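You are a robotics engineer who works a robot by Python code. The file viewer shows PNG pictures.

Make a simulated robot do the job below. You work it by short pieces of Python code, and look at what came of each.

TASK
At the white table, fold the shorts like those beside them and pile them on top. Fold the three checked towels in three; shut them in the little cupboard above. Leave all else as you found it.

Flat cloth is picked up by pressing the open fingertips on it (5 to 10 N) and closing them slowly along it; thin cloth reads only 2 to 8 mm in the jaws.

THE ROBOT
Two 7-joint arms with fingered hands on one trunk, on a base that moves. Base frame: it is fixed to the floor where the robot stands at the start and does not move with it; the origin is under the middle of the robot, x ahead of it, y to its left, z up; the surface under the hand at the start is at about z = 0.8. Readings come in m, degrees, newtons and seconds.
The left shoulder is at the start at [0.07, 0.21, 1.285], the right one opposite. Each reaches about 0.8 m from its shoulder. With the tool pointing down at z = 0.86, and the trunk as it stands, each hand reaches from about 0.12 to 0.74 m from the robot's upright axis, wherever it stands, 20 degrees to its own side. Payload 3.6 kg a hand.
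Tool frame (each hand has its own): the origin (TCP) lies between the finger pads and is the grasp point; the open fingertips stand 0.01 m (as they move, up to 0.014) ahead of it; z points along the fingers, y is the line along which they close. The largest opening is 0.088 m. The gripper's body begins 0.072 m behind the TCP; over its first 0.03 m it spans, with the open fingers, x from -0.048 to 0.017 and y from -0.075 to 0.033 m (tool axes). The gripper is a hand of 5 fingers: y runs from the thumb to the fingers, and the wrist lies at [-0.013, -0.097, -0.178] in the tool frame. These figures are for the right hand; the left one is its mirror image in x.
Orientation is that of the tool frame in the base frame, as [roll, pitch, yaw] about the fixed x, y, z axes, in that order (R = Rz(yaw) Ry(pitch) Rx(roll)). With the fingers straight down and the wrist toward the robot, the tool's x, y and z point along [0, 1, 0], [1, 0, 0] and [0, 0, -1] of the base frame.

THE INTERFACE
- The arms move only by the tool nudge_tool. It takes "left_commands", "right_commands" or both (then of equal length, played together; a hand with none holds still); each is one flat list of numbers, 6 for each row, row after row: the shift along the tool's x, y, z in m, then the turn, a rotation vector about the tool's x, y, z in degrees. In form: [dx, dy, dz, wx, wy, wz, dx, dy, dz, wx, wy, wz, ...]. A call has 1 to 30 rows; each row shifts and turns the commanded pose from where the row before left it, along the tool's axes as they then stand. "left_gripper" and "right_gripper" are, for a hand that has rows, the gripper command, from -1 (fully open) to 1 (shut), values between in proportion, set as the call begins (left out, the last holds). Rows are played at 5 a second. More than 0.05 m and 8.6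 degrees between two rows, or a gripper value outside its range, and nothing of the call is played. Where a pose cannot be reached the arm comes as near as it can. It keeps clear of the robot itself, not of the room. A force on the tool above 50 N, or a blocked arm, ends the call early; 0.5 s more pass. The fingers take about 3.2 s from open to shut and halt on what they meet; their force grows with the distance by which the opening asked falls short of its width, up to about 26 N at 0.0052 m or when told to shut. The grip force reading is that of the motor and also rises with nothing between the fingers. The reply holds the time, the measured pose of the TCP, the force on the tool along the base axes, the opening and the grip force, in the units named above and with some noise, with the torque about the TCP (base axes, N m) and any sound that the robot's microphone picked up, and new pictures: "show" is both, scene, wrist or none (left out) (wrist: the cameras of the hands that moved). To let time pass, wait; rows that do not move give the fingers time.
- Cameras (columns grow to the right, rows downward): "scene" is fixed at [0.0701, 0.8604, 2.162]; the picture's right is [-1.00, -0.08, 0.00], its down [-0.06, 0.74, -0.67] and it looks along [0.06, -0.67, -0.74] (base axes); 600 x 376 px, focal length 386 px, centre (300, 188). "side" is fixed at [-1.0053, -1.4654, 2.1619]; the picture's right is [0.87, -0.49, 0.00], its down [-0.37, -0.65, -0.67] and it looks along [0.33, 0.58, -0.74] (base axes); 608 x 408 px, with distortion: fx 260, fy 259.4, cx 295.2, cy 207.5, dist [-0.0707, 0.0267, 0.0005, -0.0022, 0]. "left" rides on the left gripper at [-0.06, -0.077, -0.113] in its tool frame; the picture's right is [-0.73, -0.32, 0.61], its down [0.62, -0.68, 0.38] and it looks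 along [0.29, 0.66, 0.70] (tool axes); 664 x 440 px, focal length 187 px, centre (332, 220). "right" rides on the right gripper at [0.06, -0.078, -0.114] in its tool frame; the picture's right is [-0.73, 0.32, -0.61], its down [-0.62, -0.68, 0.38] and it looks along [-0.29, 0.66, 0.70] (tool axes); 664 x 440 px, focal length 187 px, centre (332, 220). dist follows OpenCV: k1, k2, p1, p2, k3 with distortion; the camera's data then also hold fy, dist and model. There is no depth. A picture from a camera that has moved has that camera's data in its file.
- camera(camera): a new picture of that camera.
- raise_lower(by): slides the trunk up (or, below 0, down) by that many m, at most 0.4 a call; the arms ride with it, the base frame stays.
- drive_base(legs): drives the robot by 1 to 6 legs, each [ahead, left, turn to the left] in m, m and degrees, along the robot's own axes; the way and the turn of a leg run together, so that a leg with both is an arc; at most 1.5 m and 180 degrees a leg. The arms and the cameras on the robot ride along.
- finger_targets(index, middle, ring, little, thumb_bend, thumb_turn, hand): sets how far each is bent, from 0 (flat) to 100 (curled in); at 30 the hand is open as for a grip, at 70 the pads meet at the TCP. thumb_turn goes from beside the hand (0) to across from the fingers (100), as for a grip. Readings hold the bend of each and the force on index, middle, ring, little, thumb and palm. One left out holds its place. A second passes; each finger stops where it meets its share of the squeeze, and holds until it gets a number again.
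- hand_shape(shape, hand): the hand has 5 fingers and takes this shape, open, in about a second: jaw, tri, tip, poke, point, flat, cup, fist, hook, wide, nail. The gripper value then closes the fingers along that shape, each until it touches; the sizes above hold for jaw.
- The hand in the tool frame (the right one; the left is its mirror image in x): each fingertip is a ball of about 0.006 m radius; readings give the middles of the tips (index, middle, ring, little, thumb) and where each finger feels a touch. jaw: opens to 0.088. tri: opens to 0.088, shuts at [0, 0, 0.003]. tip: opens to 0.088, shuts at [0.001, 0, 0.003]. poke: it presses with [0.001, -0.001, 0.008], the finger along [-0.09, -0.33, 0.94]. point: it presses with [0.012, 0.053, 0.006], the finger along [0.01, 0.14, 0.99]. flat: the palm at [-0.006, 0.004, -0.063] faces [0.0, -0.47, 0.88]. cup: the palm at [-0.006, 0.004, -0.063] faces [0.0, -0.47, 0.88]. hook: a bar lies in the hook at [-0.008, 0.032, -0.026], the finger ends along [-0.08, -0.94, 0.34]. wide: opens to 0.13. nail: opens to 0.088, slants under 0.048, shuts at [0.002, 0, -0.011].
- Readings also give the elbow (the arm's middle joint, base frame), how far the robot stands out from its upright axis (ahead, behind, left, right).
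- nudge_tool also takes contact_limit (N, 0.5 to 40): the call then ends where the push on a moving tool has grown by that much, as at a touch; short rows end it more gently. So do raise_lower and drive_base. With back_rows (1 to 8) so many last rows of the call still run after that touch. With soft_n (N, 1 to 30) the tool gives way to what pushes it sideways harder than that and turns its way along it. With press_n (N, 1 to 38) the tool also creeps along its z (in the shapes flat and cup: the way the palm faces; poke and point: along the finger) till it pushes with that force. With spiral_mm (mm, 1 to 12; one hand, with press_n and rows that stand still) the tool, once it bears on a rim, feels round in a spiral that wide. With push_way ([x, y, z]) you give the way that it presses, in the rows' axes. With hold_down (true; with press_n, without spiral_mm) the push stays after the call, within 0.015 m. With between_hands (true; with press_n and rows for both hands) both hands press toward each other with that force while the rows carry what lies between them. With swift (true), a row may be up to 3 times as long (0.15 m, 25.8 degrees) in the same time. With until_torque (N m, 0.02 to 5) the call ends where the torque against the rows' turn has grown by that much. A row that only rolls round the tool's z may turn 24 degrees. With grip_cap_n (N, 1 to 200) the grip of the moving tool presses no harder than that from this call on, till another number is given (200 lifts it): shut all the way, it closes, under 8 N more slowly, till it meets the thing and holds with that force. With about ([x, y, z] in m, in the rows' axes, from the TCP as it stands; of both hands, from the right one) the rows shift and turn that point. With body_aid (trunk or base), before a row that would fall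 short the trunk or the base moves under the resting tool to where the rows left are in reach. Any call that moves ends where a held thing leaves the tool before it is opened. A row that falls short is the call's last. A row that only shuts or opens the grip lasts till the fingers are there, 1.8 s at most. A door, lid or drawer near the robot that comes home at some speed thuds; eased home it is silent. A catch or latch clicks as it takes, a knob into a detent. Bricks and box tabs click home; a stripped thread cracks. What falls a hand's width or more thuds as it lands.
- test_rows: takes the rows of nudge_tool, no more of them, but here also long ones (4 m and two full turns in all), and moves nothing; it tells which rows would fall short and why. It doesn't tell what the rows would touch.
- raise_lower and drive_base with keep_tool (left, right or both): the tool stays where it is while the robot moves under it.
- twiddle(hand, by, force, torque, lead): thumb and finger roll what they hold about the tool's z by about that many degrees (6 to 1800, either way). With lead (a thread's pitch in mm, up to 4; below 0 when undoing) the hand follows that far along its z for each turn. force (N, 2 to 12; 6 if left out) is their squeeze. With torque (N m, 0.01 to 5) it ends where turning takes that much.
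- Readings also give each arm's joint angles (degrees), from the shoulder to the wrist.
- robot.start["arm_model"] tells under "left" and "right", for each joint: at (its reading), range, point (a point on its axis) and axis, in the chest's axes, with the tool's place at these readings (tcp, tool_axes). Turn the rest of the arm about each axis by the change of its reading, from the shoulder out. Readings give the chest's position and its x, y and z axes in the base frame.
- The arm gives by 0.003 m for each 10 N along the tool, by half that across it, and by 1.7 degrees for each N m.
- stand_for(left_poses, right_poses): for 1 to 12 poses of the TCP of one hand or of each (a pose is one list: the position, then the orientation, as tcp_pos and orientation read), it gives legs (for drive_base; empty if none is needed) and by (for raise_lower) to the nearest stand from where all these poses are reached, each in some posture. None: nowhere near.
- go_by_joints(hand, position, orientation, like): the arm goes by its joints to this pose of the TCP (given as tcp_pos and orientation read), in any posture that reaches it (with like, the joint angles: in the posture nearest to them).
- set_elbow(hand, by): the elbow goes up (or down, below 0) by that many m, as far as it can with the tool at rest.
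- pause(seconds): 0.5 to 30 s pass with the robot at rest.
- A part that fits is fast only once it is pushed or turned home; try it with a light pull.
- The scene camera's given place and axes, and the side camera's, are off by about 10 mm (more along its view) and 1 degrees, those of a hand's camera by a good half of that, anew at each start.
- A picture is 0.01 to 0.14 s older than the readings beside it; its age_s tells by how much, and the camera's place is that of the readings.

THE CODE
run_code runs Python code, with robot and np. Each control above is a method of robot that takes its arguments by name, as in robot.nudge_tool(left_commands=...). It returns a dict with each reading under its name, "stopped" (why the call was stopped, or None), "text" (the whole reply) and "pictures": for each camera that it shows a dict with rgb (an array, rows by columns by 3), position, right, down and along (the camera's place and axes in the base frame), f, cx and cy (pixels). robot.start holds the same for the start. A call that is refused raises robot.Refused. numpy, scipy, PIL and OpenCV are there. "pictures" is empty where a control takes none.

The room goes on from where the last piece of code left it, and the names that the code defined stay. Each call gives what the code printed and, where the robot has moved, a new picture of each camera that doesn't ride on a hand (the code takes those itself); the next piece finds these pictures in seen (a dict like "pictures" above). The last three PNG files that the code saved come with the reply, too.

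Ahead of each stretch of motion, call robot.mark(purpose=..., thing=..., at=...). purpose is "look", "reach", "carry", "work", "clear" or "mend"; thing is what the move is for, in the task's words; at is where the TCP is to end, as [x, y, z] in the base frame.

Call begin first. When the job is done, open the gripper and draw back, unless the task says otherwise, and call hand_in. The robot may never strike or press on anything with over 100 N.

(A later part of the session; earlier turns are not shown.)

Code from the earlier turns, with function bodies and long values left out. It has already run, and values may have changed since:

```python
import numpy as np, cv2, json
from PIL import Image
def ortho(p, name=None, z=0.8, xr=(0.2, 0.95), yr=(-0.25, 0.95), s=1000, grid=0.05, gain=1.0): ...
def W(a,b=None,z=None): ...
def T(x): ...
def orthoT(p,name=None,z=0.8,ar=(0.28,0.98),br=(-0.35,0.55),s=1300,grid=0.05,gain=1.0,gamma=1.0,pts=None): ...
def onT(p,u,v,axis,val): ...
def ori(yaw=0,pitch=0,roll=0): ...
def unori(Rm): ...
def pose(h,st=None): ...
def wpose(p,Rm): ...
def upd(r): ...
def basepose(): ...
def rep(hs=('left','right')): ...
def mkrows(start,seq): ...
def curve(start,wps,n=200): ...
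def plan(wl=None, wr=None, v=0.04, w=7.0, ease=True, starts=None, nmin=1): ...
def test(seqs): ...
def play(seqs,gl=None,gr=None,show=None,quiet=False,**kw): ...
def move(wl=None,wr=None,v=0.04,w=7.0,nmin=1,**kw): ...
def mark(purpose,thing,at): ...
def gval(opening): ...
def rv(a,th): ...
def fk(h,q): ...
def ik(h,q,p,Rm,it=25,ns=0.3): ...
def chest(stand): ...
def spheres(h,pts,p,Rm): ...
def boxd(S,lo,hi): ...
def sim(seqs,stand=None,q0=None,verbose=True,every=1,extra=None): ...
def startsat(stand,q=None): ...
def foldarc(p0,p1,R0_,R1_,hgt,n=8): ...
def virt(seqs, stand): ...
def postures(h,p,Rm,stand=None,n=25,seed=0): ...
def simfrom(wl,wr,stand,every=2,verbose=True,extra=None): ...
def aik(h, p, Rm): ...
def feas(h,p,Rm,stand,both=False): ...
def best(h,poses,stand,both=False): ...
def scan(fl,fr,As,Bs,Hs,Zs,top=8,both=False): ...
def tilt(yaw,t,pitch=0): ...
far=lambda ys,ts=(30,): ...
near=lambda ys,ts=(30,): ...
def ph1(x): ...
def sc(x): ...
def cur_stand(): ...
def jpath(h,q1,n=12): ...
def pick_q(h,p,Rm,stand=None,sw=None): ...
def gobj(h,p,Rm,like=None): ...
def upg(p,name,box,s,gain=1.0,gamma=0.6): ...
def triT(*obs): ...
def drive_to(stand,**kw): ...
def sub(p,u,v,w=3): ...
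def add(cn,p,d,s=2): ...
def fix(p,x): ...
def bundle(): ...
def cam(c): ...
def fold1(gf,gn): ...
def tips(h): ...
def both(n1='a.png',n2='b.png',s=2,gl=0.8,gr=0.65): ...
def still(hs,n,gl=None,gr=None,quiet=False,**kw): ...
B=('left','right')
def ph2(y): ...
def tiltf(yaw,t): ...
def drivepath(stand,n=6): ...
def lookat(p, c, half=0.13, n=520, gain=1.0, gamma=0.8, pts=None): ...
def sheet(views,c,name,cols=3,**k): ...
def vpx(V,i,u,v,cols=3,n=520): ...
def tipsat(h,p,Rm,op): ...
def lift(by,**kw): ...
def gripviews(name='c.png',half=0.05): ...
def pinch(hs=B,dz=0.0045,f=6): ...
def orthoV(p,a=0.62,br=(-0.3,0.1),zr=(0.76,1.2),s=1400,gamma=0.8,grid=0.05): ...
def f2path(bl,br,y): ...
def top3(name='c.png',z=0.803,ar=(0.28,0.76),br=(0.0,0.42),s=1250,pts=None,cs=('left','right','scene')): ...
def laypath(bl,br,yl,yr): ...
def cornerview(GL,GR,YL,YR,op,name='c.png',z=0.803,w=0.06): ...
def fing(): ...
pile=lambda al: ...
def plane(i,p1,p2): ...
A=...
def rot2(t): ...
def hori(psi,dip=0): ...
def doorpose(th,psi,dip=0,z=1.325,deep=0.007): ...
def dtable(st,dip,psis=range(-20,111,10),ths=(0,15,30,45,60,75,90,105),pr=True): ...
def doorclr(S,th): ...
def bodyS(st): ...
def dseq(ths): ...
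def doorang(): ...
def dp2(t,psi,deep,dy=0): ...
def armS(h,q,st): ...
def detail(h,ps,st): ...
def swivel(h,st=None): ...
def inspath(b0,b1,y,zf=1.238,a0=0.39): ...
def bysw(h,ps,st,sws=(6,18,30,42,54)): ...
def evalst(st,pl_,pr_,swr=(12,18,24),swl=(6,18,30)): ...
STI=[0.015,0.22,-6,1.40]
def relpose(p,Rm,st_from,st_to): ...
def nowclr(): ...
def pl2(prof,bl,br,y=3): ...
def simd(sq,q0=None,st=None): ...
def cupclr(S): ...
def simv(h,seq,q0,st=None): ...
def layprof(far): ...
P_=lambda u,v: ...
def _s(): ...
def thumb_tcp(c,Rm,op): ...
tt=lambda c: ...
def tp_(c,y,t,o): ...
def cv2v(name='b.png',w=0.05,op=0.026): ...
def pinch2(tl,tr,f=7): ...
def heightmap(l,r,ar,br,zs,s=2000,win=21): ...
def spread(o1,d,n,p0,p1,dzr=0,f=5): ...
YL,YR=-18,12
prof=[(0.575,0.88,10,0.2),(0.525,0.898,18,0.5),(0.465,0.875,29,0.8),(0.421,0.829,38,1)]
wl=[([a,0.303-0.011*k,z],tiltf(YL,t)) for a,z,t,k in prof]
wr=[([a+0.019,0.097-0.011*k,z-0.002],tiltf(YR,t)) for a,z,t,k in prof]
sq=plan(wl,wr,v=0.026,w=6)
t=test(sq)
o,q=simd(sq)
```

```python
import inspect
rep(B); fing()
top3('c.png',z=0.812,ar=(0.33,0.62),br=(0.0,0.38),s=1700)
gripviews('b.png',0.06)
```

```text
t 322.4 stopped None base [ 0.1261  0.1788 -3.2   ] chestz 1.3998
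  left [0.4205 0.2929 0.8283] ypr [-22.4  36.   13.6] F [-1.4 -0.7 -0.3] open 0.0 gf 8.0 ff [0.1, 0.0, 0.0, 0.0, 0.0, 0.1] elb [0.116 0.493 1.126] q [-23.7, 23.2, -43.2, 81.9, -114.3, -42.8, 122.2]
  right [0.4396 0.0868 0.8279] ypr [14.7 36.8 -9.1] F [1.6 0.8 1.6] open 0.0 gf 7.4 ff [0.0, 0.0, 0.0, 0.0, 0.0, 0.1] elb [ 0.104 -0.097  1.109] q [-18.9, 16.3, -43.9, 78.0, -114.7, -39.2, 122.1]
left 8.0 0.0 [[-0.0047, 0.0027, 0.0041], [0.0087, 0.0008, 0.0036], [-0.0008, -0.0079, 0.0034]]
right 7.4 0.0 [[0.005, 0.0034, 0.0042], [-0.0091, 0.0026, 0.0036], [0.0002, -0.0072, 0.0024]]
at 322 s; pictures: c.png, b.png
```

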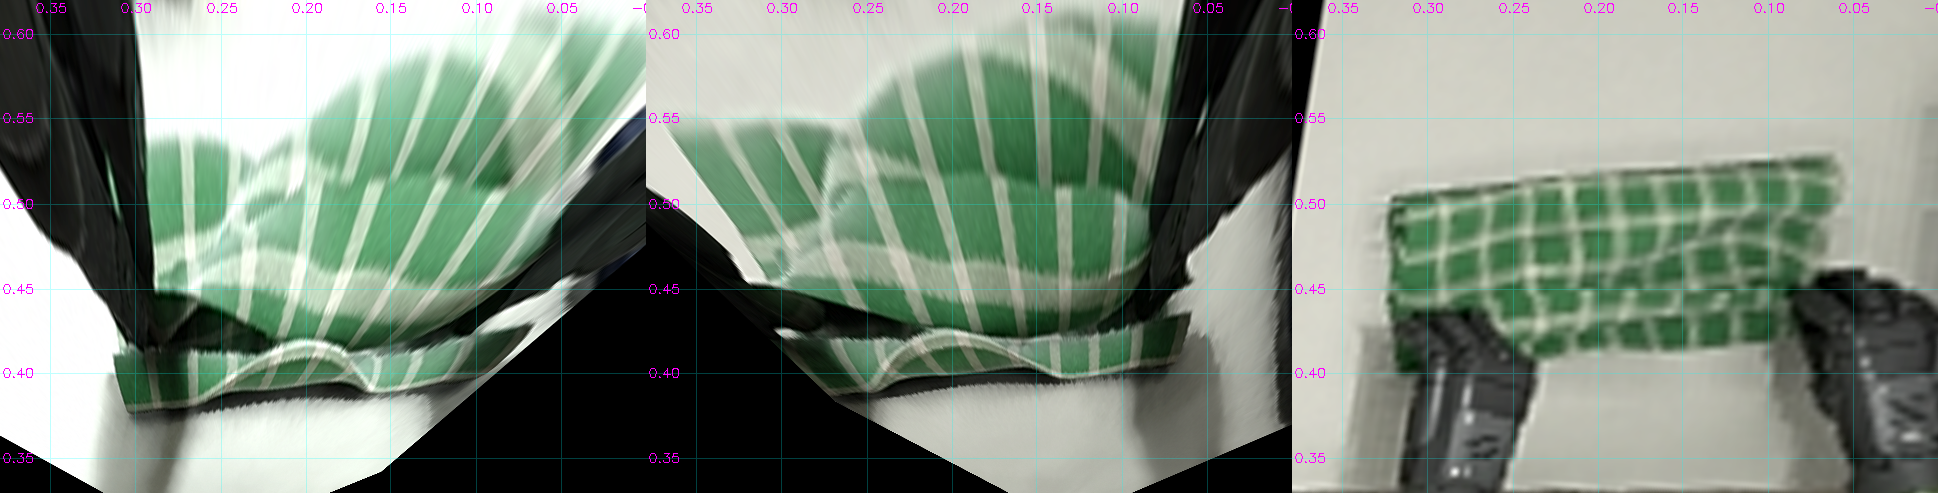

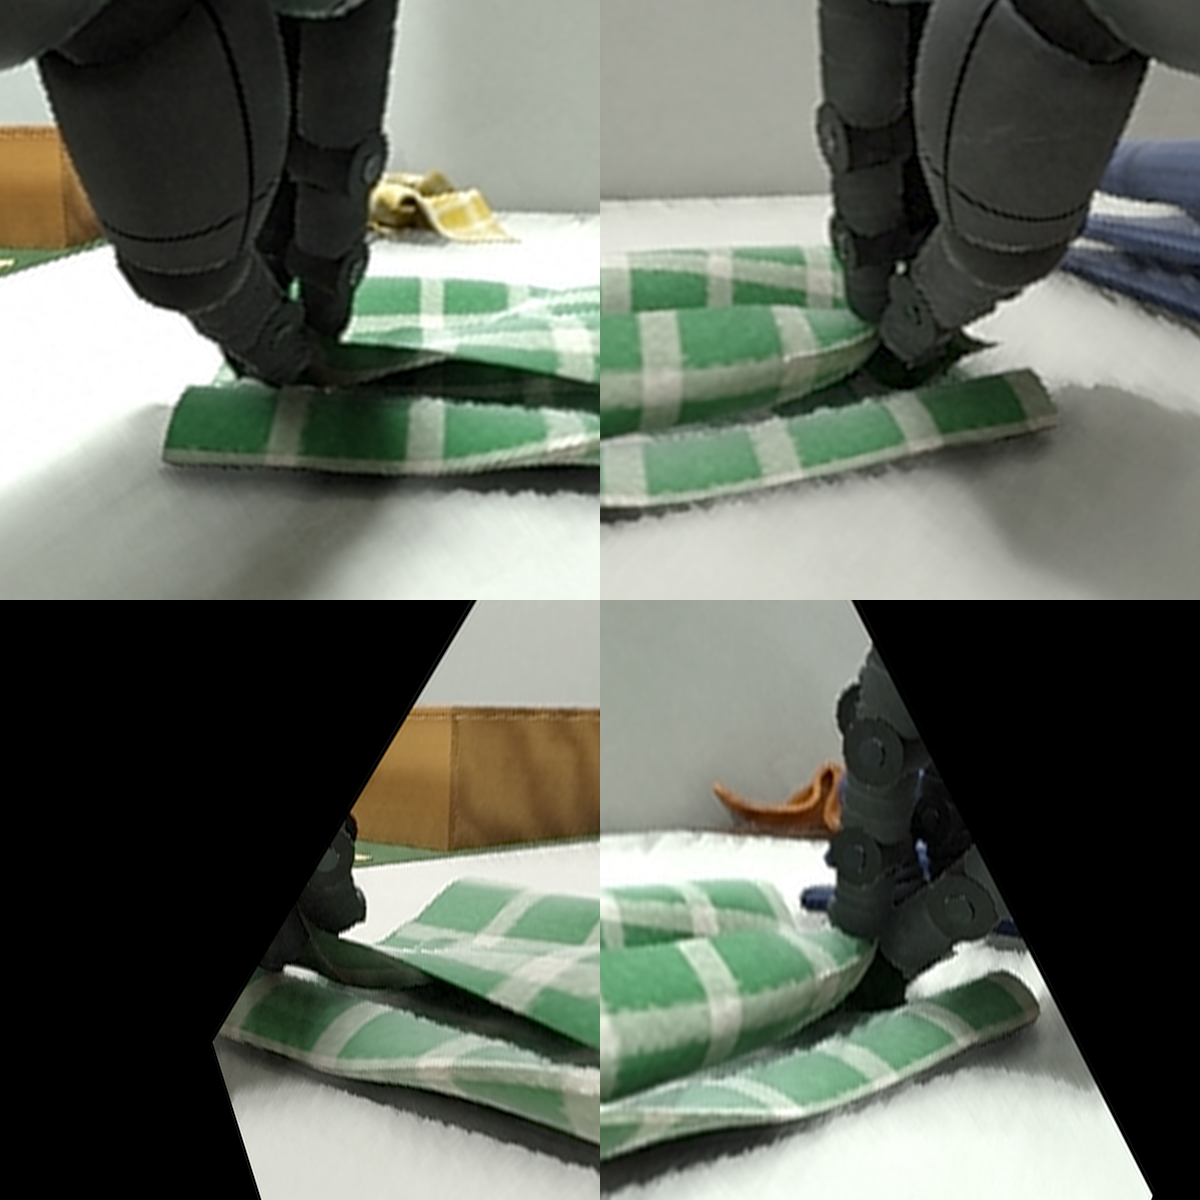

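```python
mark('work','green towel',[0.412,0.293,0.827])
move([(np.array([0.4125,0.293,0.828]),tiltf(-18,40))],[(np.array([0.426,0.086,0.828]),tiltf(12,40))],v=0.008,nmin=2)
top3('c.png',z=0.812,ar=(0.33,0.62),br=(0.0,0.38),s=1700)
gripviews('b.png',0.06)
```

```text
t 323.6 stopped None base [ 0.1261  0.1789 -3.2   ] chestz 1.3998
  left [0.4131 0.2934 0.8282] ypr [-23.2  37.5  14.9] F [-0.8 -0.3 -0.5] open 0.0 gf 8.1 ff [0.1, 0.1, 0.0, 0.0, 0.0, 0.0] elb [0.116 0.493 1.126] q [-23.6, 23.2, -44.7, 80.1, -116.7, -46.2, 124.2]
  right [0.426  0.0864 0.8283] ypr [ 15.6  39.2 -10. ] F [2.5 0.4 0.9] open 0.0 gf 7.3 ff [0.0, 0.1, 0.1, 0.0, 0.1, 0.0] elb [ 0.102 -0.102  1.111] q [-19.0, 17.3, -46.5, 76.3, -117.9, -43.9, 125.7]
at 324 s; pictures: scene, side, c.png, b.png
```

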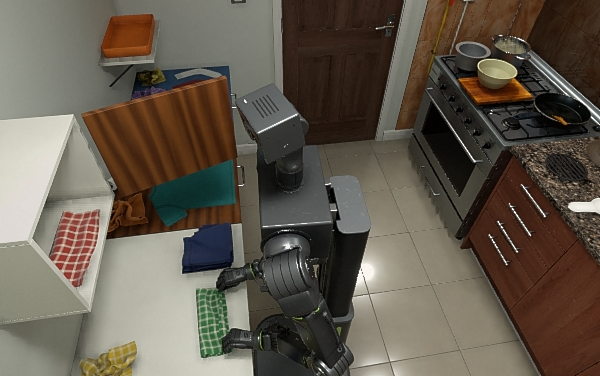

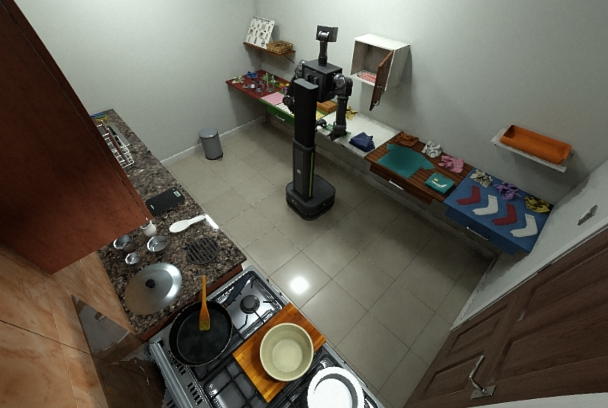

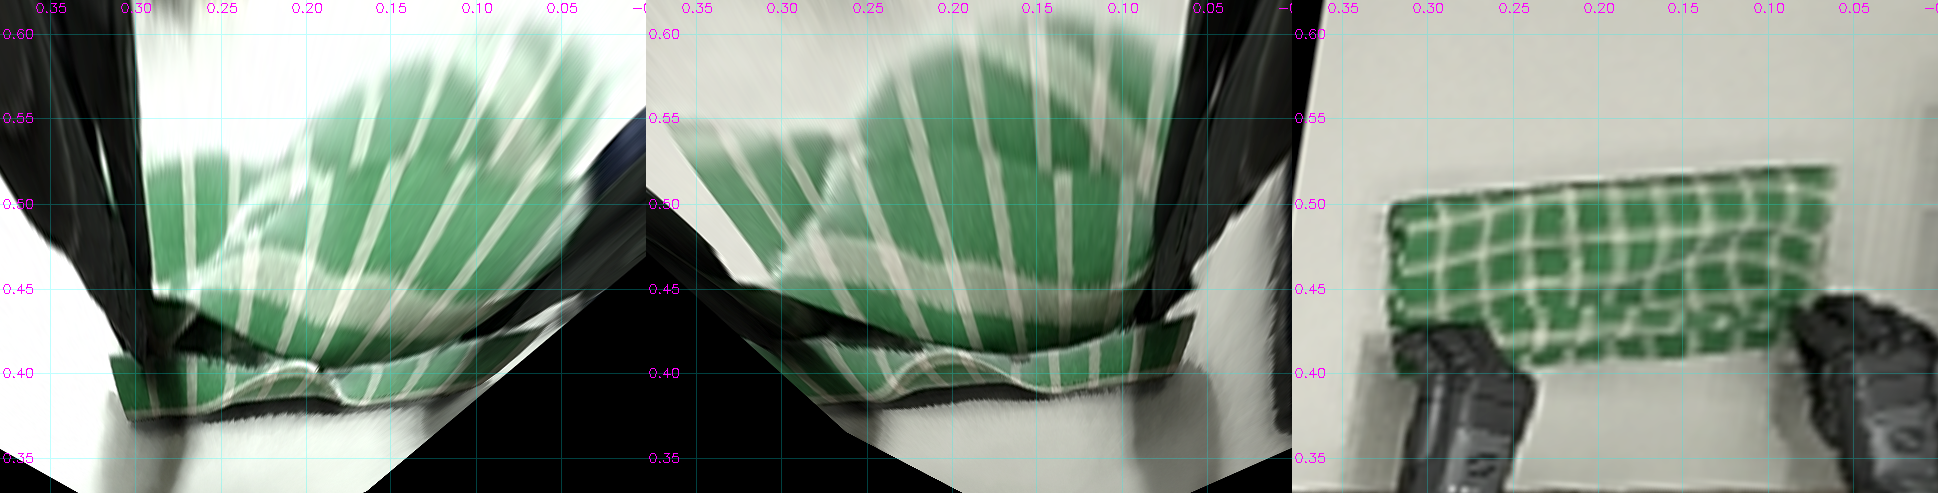

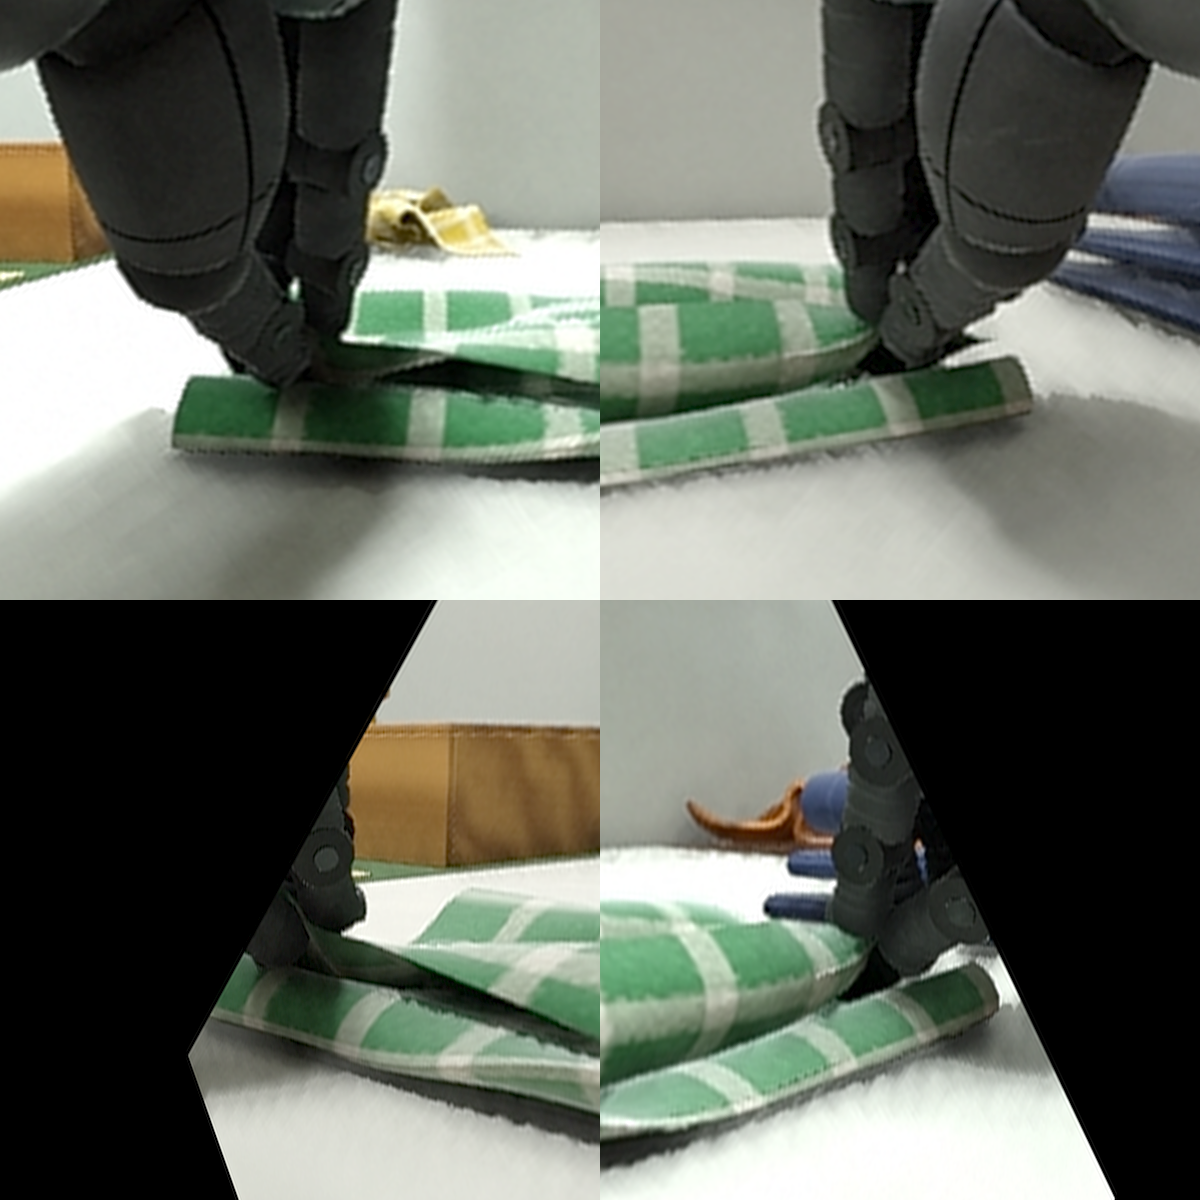

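```python
mark('clear','green towel',[0.385,0.293,0.865])
still(B,3,gl=gval(0.034),gr=gval(0.034),quiet=True)
pl,pr=pose('left')[0],pose('right')[0]
move([(pl+np.array([-0.022,0,0.012]),tiltf(-16,36)),(pl+np.array([-0.03,0,0.045]),tiltf(-8,20))],[(pr+np.array([-0.022,0,0.012]),tiltf(11,36)),(pr+np.array([-0.03,0,0.045]),tiltf(8,20))],v=0.018)
top3('c.png',z=0.812,ar=(0.33,0.62),br=(0.0,0.38),s=1700)
both()
```

```text
t 326.9 stopped None base [ 0.1261  0.1788 -3.2   ] chestz 1.4001
  left [0.3826 0.2929 0.8733] ypr [-8.6 19.7  3. ] F [ 0.1 -0.8  0.2] open 0.0343 gf 0.1 ff [0.0, 0.1, 0.0, 0.0, 0.0, 0.0] elb [0.039 0.477 1.159] q [-40.6, 18.2, -28.1, 108.1, -73.0, -29.4, 79.7]
  right [0.3959 0.0864 0.873 ] ypr [ 8.5 20.  -2.7] F [0.6 0.  1.2] open 0.0329 gf 0.1 ff [0.0, 0.1, 0.0, 0.0, 0.0, 0.0] elb [ 0.027 -0.082  1.14 ] q [-35.5, 13.1, -30.3, 105.4, -65.9, -25.8, 66.6]
at 327 s; pictures: scene, side, c.png, a.png, b.png
```

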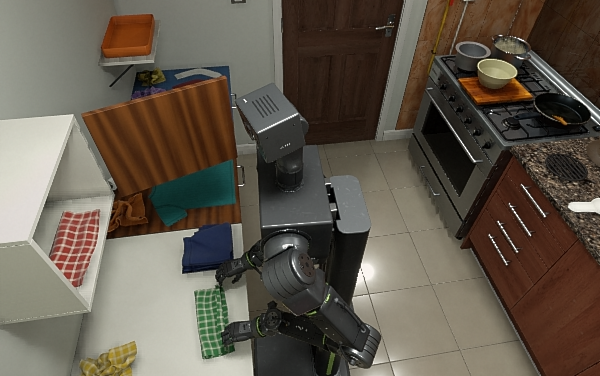

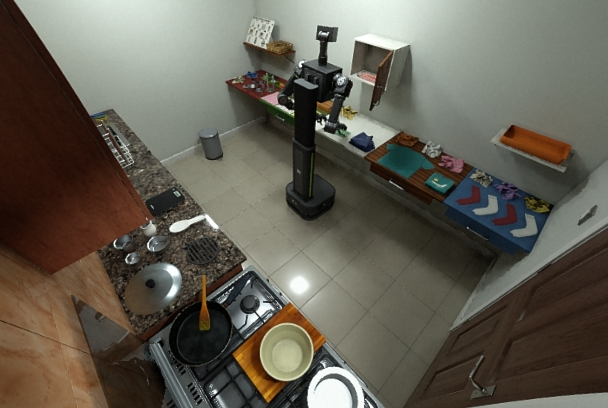

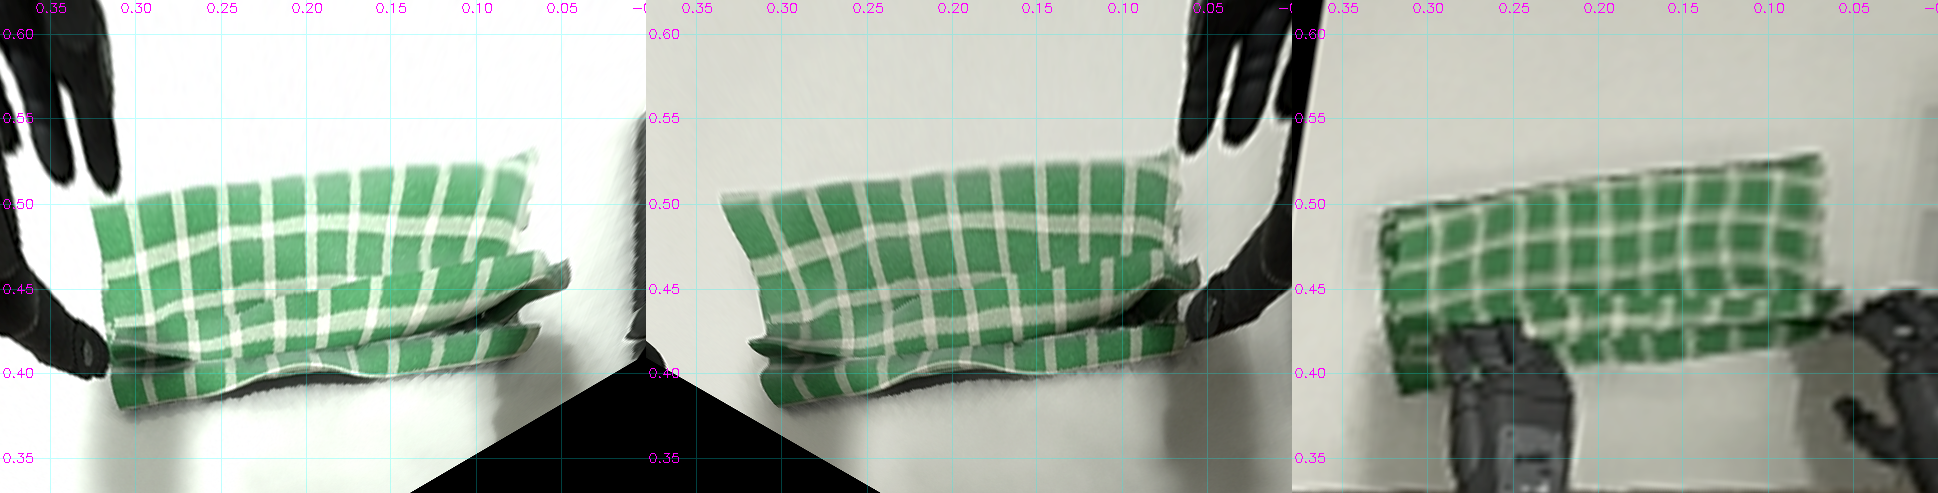

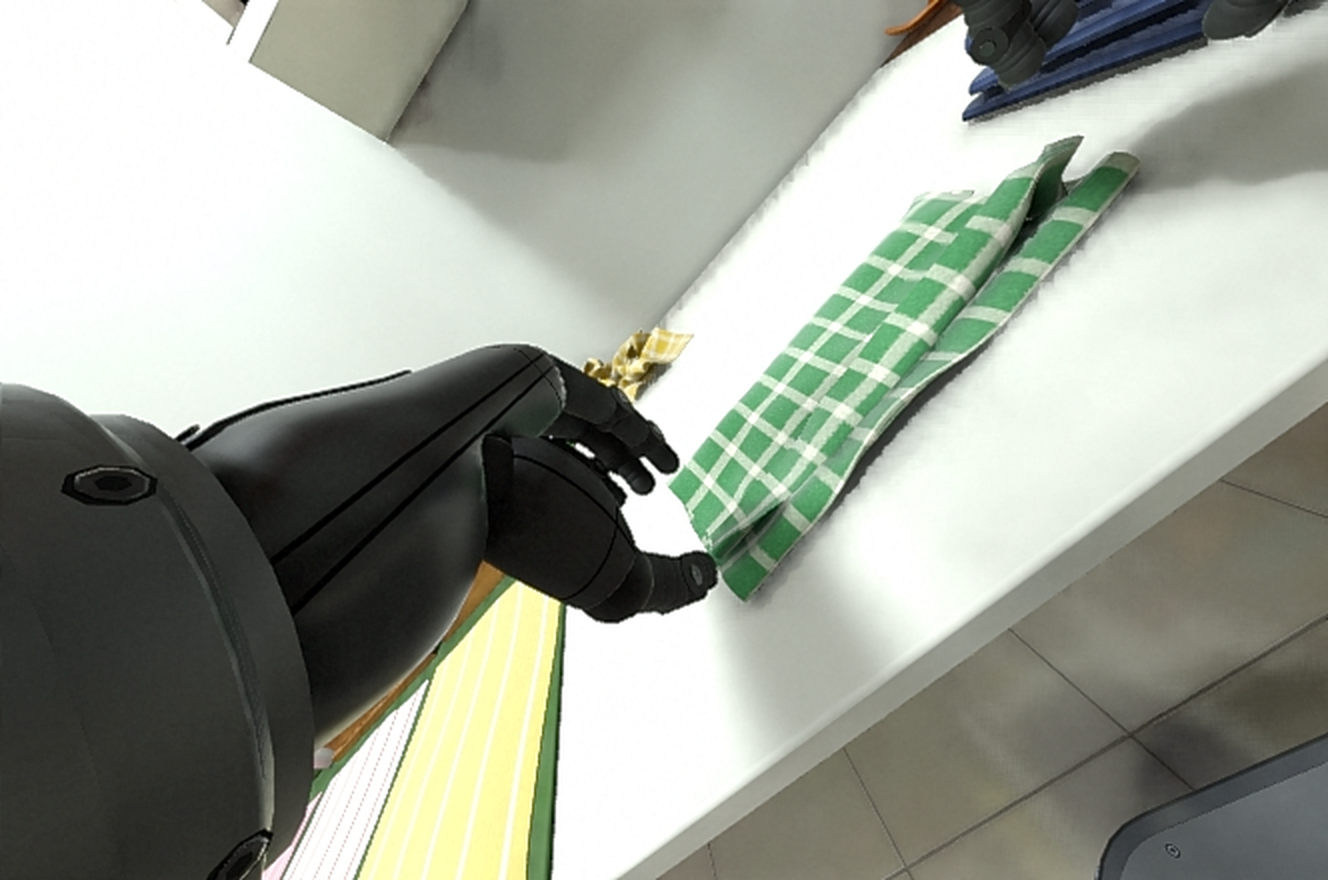

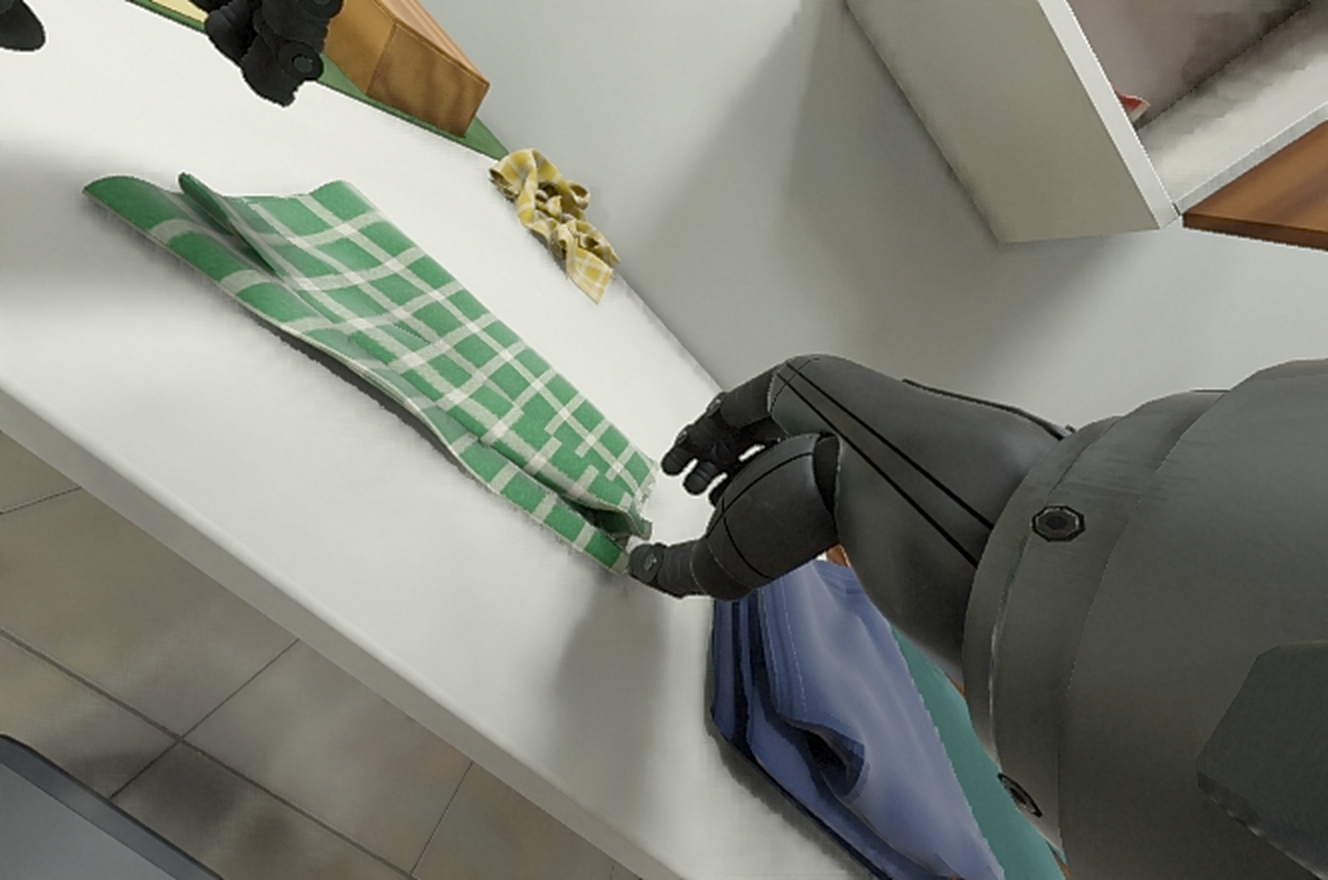

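```python
l,r=cam('left'),cam('right')
V=[lookat(l,np.array([0.43,0.29,0.815]),0.06,640),lookat(r,np.array([0.445,0.09,0.815]),0.06,640,gamma=0.65),lookat(r,np.array([0.43,0.29,0.815]),0.06,640,gamma=0.65),lookat(l,np.array([0.445,0.09,0.815]),0.06,640)]
Image.fromarray(np.vstack([np.hstack([V[0]['rgb'],V[1]['rgb']]),np.hstack([V[2]['rgb'],V[3]['rgb']])])).save('b.png')
zs=np.arange(0.798,0.84,0.001)
H,Sc=heightmap(l,r,(0.36,0.55),(0.04,0.34),zs,s=2000)
import matplotlib
im=cv2.applyColorMap(np.clip((H-0.798)/0.04*255,0,255).astype(np.uint8),cv2.COLORMAP_JET)[...,::-1].copy(); im[Sc<0.6]//=4
A=orthoT(r,z=0.818,ar=(0.36,0.55),br=(0.04,0.34),s=2000,grid=0.02,gamma=0.7);A2=orthoT(l,z=0.818,ar=(0.36,0.55),br=(0.04,0.34),s=2000,grid=0.02,gamma=0.85)
Image.fromarray(np.hstack([A2,A,im])).save('c.png')
```

```text
Traceback (most recent call last):
  File "code171", line 6, in <module>
    import matplotlib
ModuleNotFoundError: No module named 'matplotlib'
at 327 s; pictures: b.png
```

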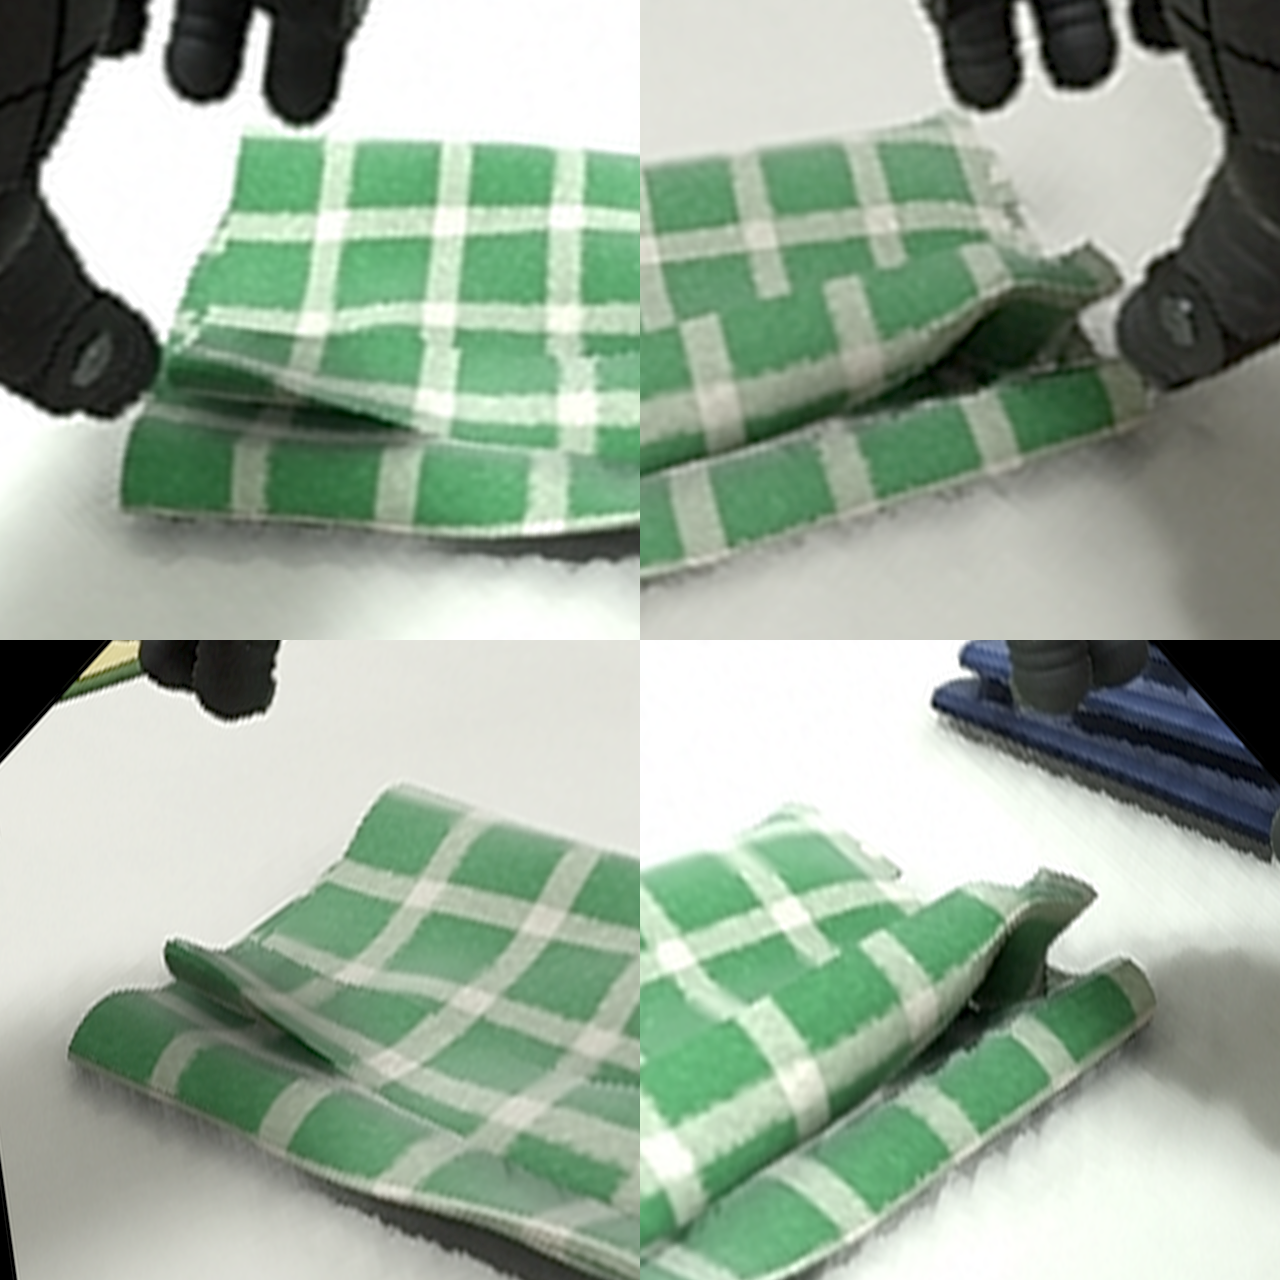

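```python
im=cv2.applyColorMap(np.clip((H-0.798)/0.04*255,0,255).astype(np.uint8),cv2.COLORMAP_JET)[...,::-1].copy(); im[Sc<0.6]//=4
A=orthoT(r,z=0.818,ar=(0.36,0.55),br=(0.04,0.34),s=2000,grid=0.02,gamma=0.7);A2=orthoT(l,z=0.818,ar=(0.36,0.55),br=(0.04,0.34),s=2000,grid=0.02,gamma=0.85)
Image.fromarray(np.hstack([A2,A,im])).save('c.png')
print(H.shape)
for b_ in (0.30,0.27,0.24,0.21,0.18,0.15,0.12,0.09):
    j=int((0.34-b_)*2000)
    print(b_,[ (int(round((H[int((0.55-a_)*2000),j]-0.8)*1000)) if Sc[int((0.55-a_)*2000),j]>0.6 else None) for a_ in np.arange(0.39,0.53,0.01)])
s=cam('scene')
Image.fromarray(np.hstack([lookat(s,np.array([0.45,0.19,0.81]),0.17,800)['rgb'],lookat(s,np.array([0.78,0.12,1.25]),0.17,800)['rgb']])).save('a.png')
```

```text
(380, 600)
0.3 [5, 8, None, 9, 6, None, 4, 6, 13, 18, 19, None, None, None, None]
0.27 [None, 7, None, 7, 6, 5, 4, 5, 7, 35, 19, 24, 19, 14, 8]
0.24 [11, 8, 7, 7, 7, 19, 39, 7, 10, 13, 15, 26, 20, 15, 9]
0.21 [18, 36, 37, 8, 35, 37, 39, 8, 10, 38, 16, 16, 22, 17, 11]
0.18 [5, 37, 3, 1, 8, 13, None, 39, 7, 9, 35, 15, 16, 18, 13]
0.15 [5, -2, 23, 4, 11, 19, None, 38, 39, 4, 6, 12, 15, 20, 14]
0.12 [12, 1, 30, 6, 24, 30, None, 39, None, 3, 4, 11, 15, 20, 15]
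0.09 [None, 4, -2, 6, 9, 29, None, None, None, None, 5, 13, 16, 19, 16]
at 327 s; pictures: c.png, a.png
```

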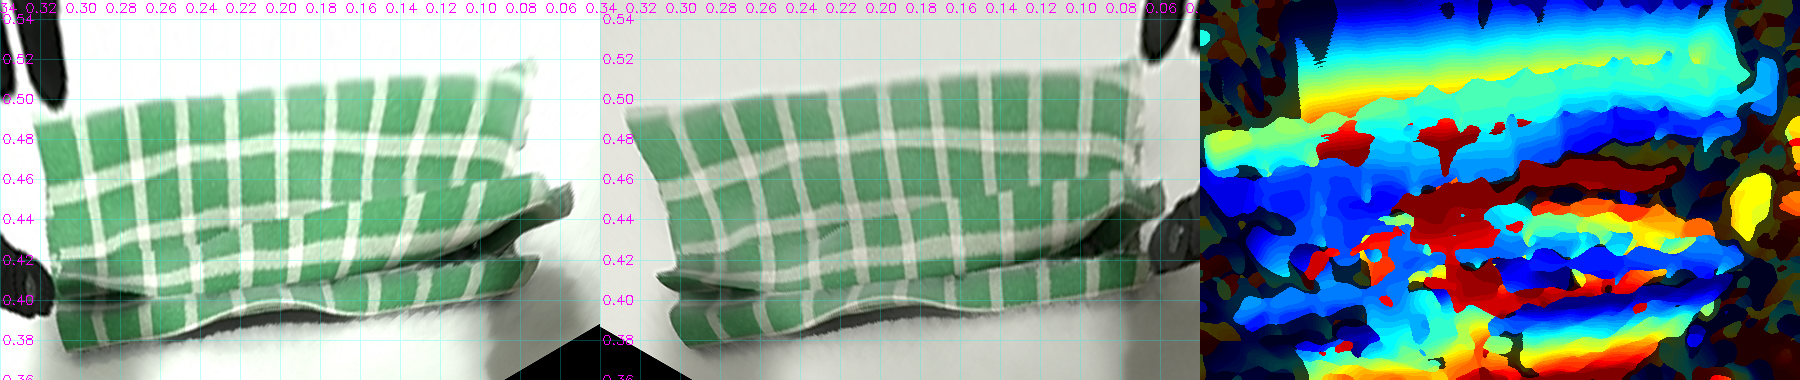

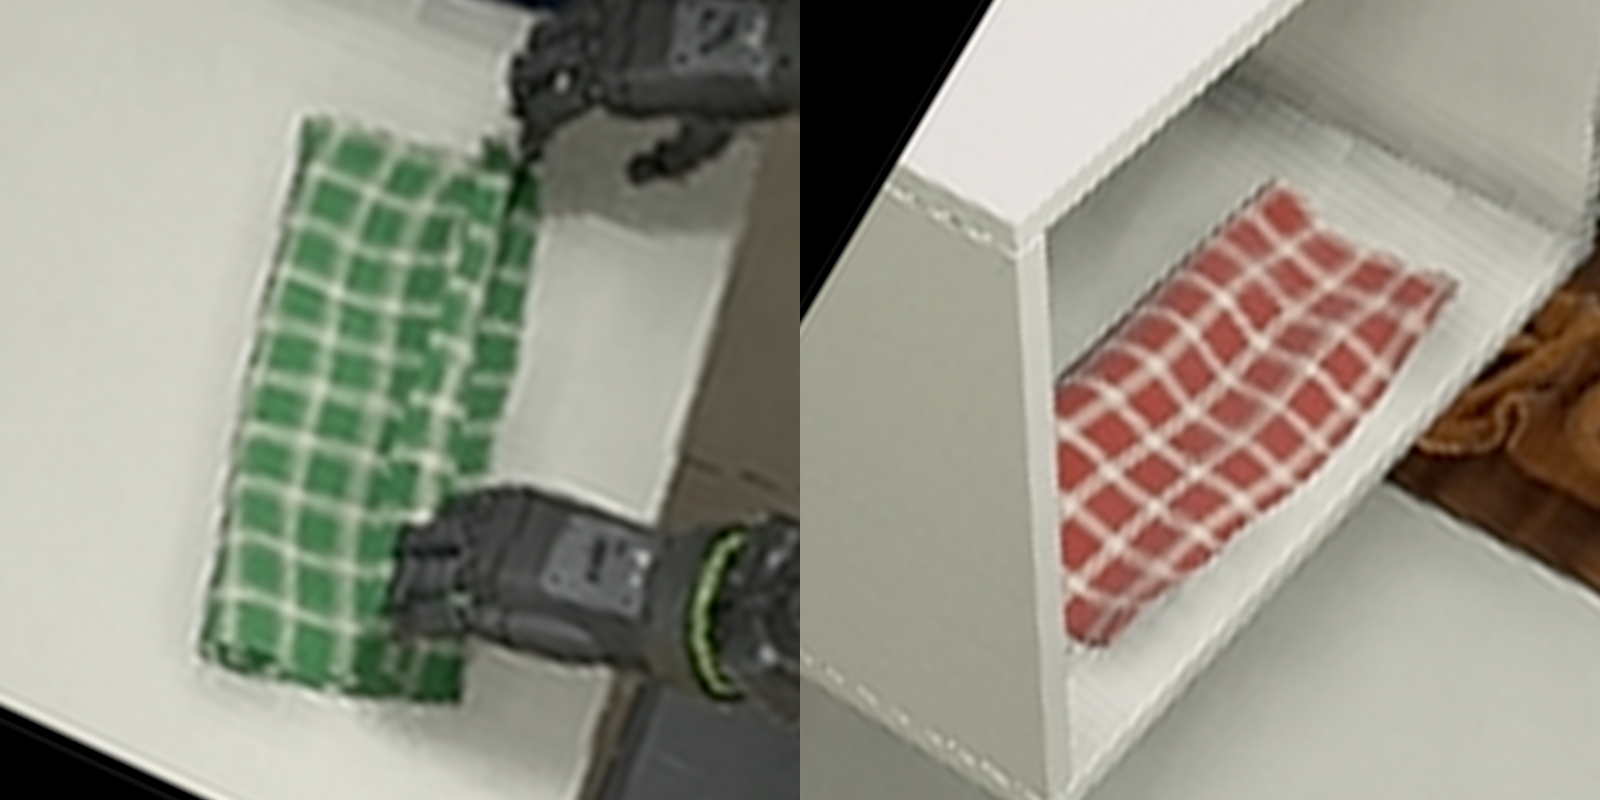

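```python
print(STI, basepose()); nowclr()
mark('reach','green towel',[0.404,0.29,0.817])
r_=drive_to(STI,keep_tool='both'); print(r_['stopped']); rep(B); nowclr()
top3('c.png',z=0.806,ar=(0.33,0.56),br=(0.02,0.36),s=1900)
```

```text
[0.015, 0.22, -6, 1.4] [ 0.1261  0.1788 -3.2   ]
door/cup/swivel {'left': (0.485, 0.408, -36.0), 'right': (0.138, 0.399, -30.0)}
None
t 330.1 stopped None base [ 0.0177  0.2198 -5.9   ] chestz 1.4001
  left [0.382  0.2929 0.8732] ypr [-8.8 19.7  3. ] F [ 0.5  0.3 -0.8] open 0.0343 gf 0.0 ff [0.0, 0.0, 0.0, 0.1, 0.1, 0.0] elb [0.018 0.49  1.112] q [-22.7, 13.7, -29.8, 101.3, -52.5, -34.6, 62.8]
  right [0.3953 0.086  0.873 ] ypr [ 8.4 19.9 -2.7] F [0.9 0.3 1. ] open 0.0329 gf 0.1 ff [0.0, 0.1, 0.0, 0.1, 0.0, 0.1] elb [ 0.006 -0.076  1.108] q [-14.0, 19.0, -34.3, 98.0, -38.5, -29.2, 52.9]
door/cup/swivel {'left': (0.484, 0.406, 0.0), 'right': (0.249, 0.397, 18.0)}
at 330 s; pictures: scene, side, c.png
```

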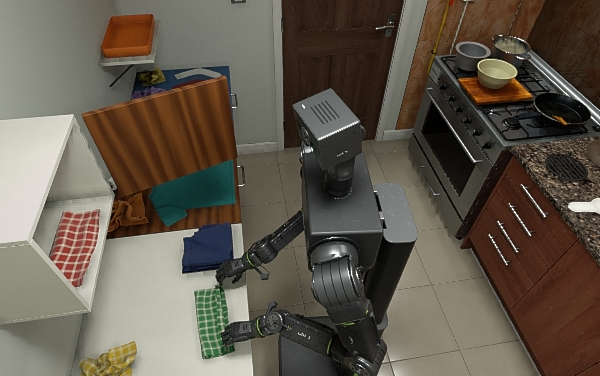

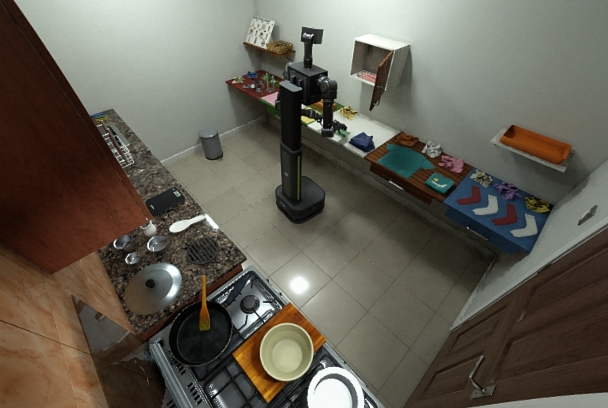

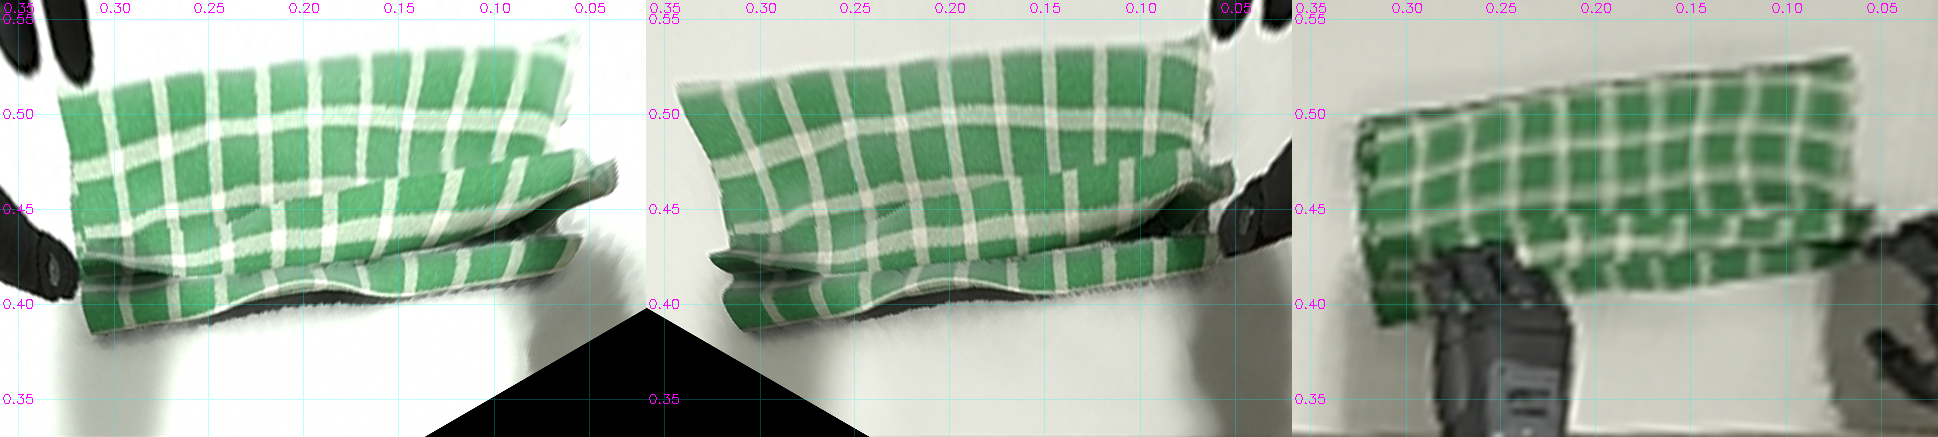

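```python
Rl,Rr=tiltf(3,8),tiltf(9,8)
opl,opr=0.038,0.042
tl=thumb_tcp([0.381,0.287,0.812],Rl,opl); tr=thumb_tcp([0.408,0.087,0.812],Rr,opr); tl[2]=tr[2]=0.817
print(tl,tr)
sq=plan([(tl+np.array([0.0,0,0.024]),Rl),(tl,Rl)],[(tr+np.array([0.002,0,0.028]),Rr),(tr,Rr)],v=0.014)
print(test(sq))
play(sq,gl=gval(opl),gr=gval(opr))
gripviews('b.png',0.06); nowclr()
```

```text
[0.4054 0.2883 0.817 ] [0.4341 0.0912 0.817 ]
every row is in reach
left fingertips at the last pose, as now bent (base frame): [[0.347, 0.38, 0.816], [0.343, 0.394, 0.816], [0.339, 0.407, 0.82], [0.335, 0.42, 0.83], [0.3, 0.371, 0.812]]
right fingertips at the last pose, as now bent (base frame): [[0.418, 0.207, 0.817], [0.423, 0.193, 0.818], [0.428, 0.181, 0.821], [0.434, 0.17, 0.832], [0.377, 0.184, 0.811]]
t 332.9 stopped None base [ 0.0177  0.2198 -5.9   ] chestz 1.3999
  left [0.405  0.2886 0.8172] ypr [ 3.   7.9 -0.2] F [0.5 0.3 0.5] open 0.0371 gf 0.0 ff [0.1, 0.1, 0.0, 0.0, 0.1, 0.0] elb [0.082 0.474 1.097] q [-9.6, 12.5, -36.0, 87.3, -39.4, -46.1, 69.1]
  right [0.4335 0.0915 0.8175] ypr [ 8.8  8.  -1.2] F [ 0.7 -0.3  0.2] open 0.0413 gf 0.1 ff [0.0, 0.1, 0.0, 0.1, 0.0, 0.0] elb [ 0.085 -0.072  1.102] q [1.8, 17.2, -42.1, 80.8, -18.2, -33.2, 44.9]
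door/cup/swivel {'left': (0.471, 0.42, 12.0), 'right': (0.206, 0.397, 24.0)}
at 333 s; pictures: scene, side, b.png
```

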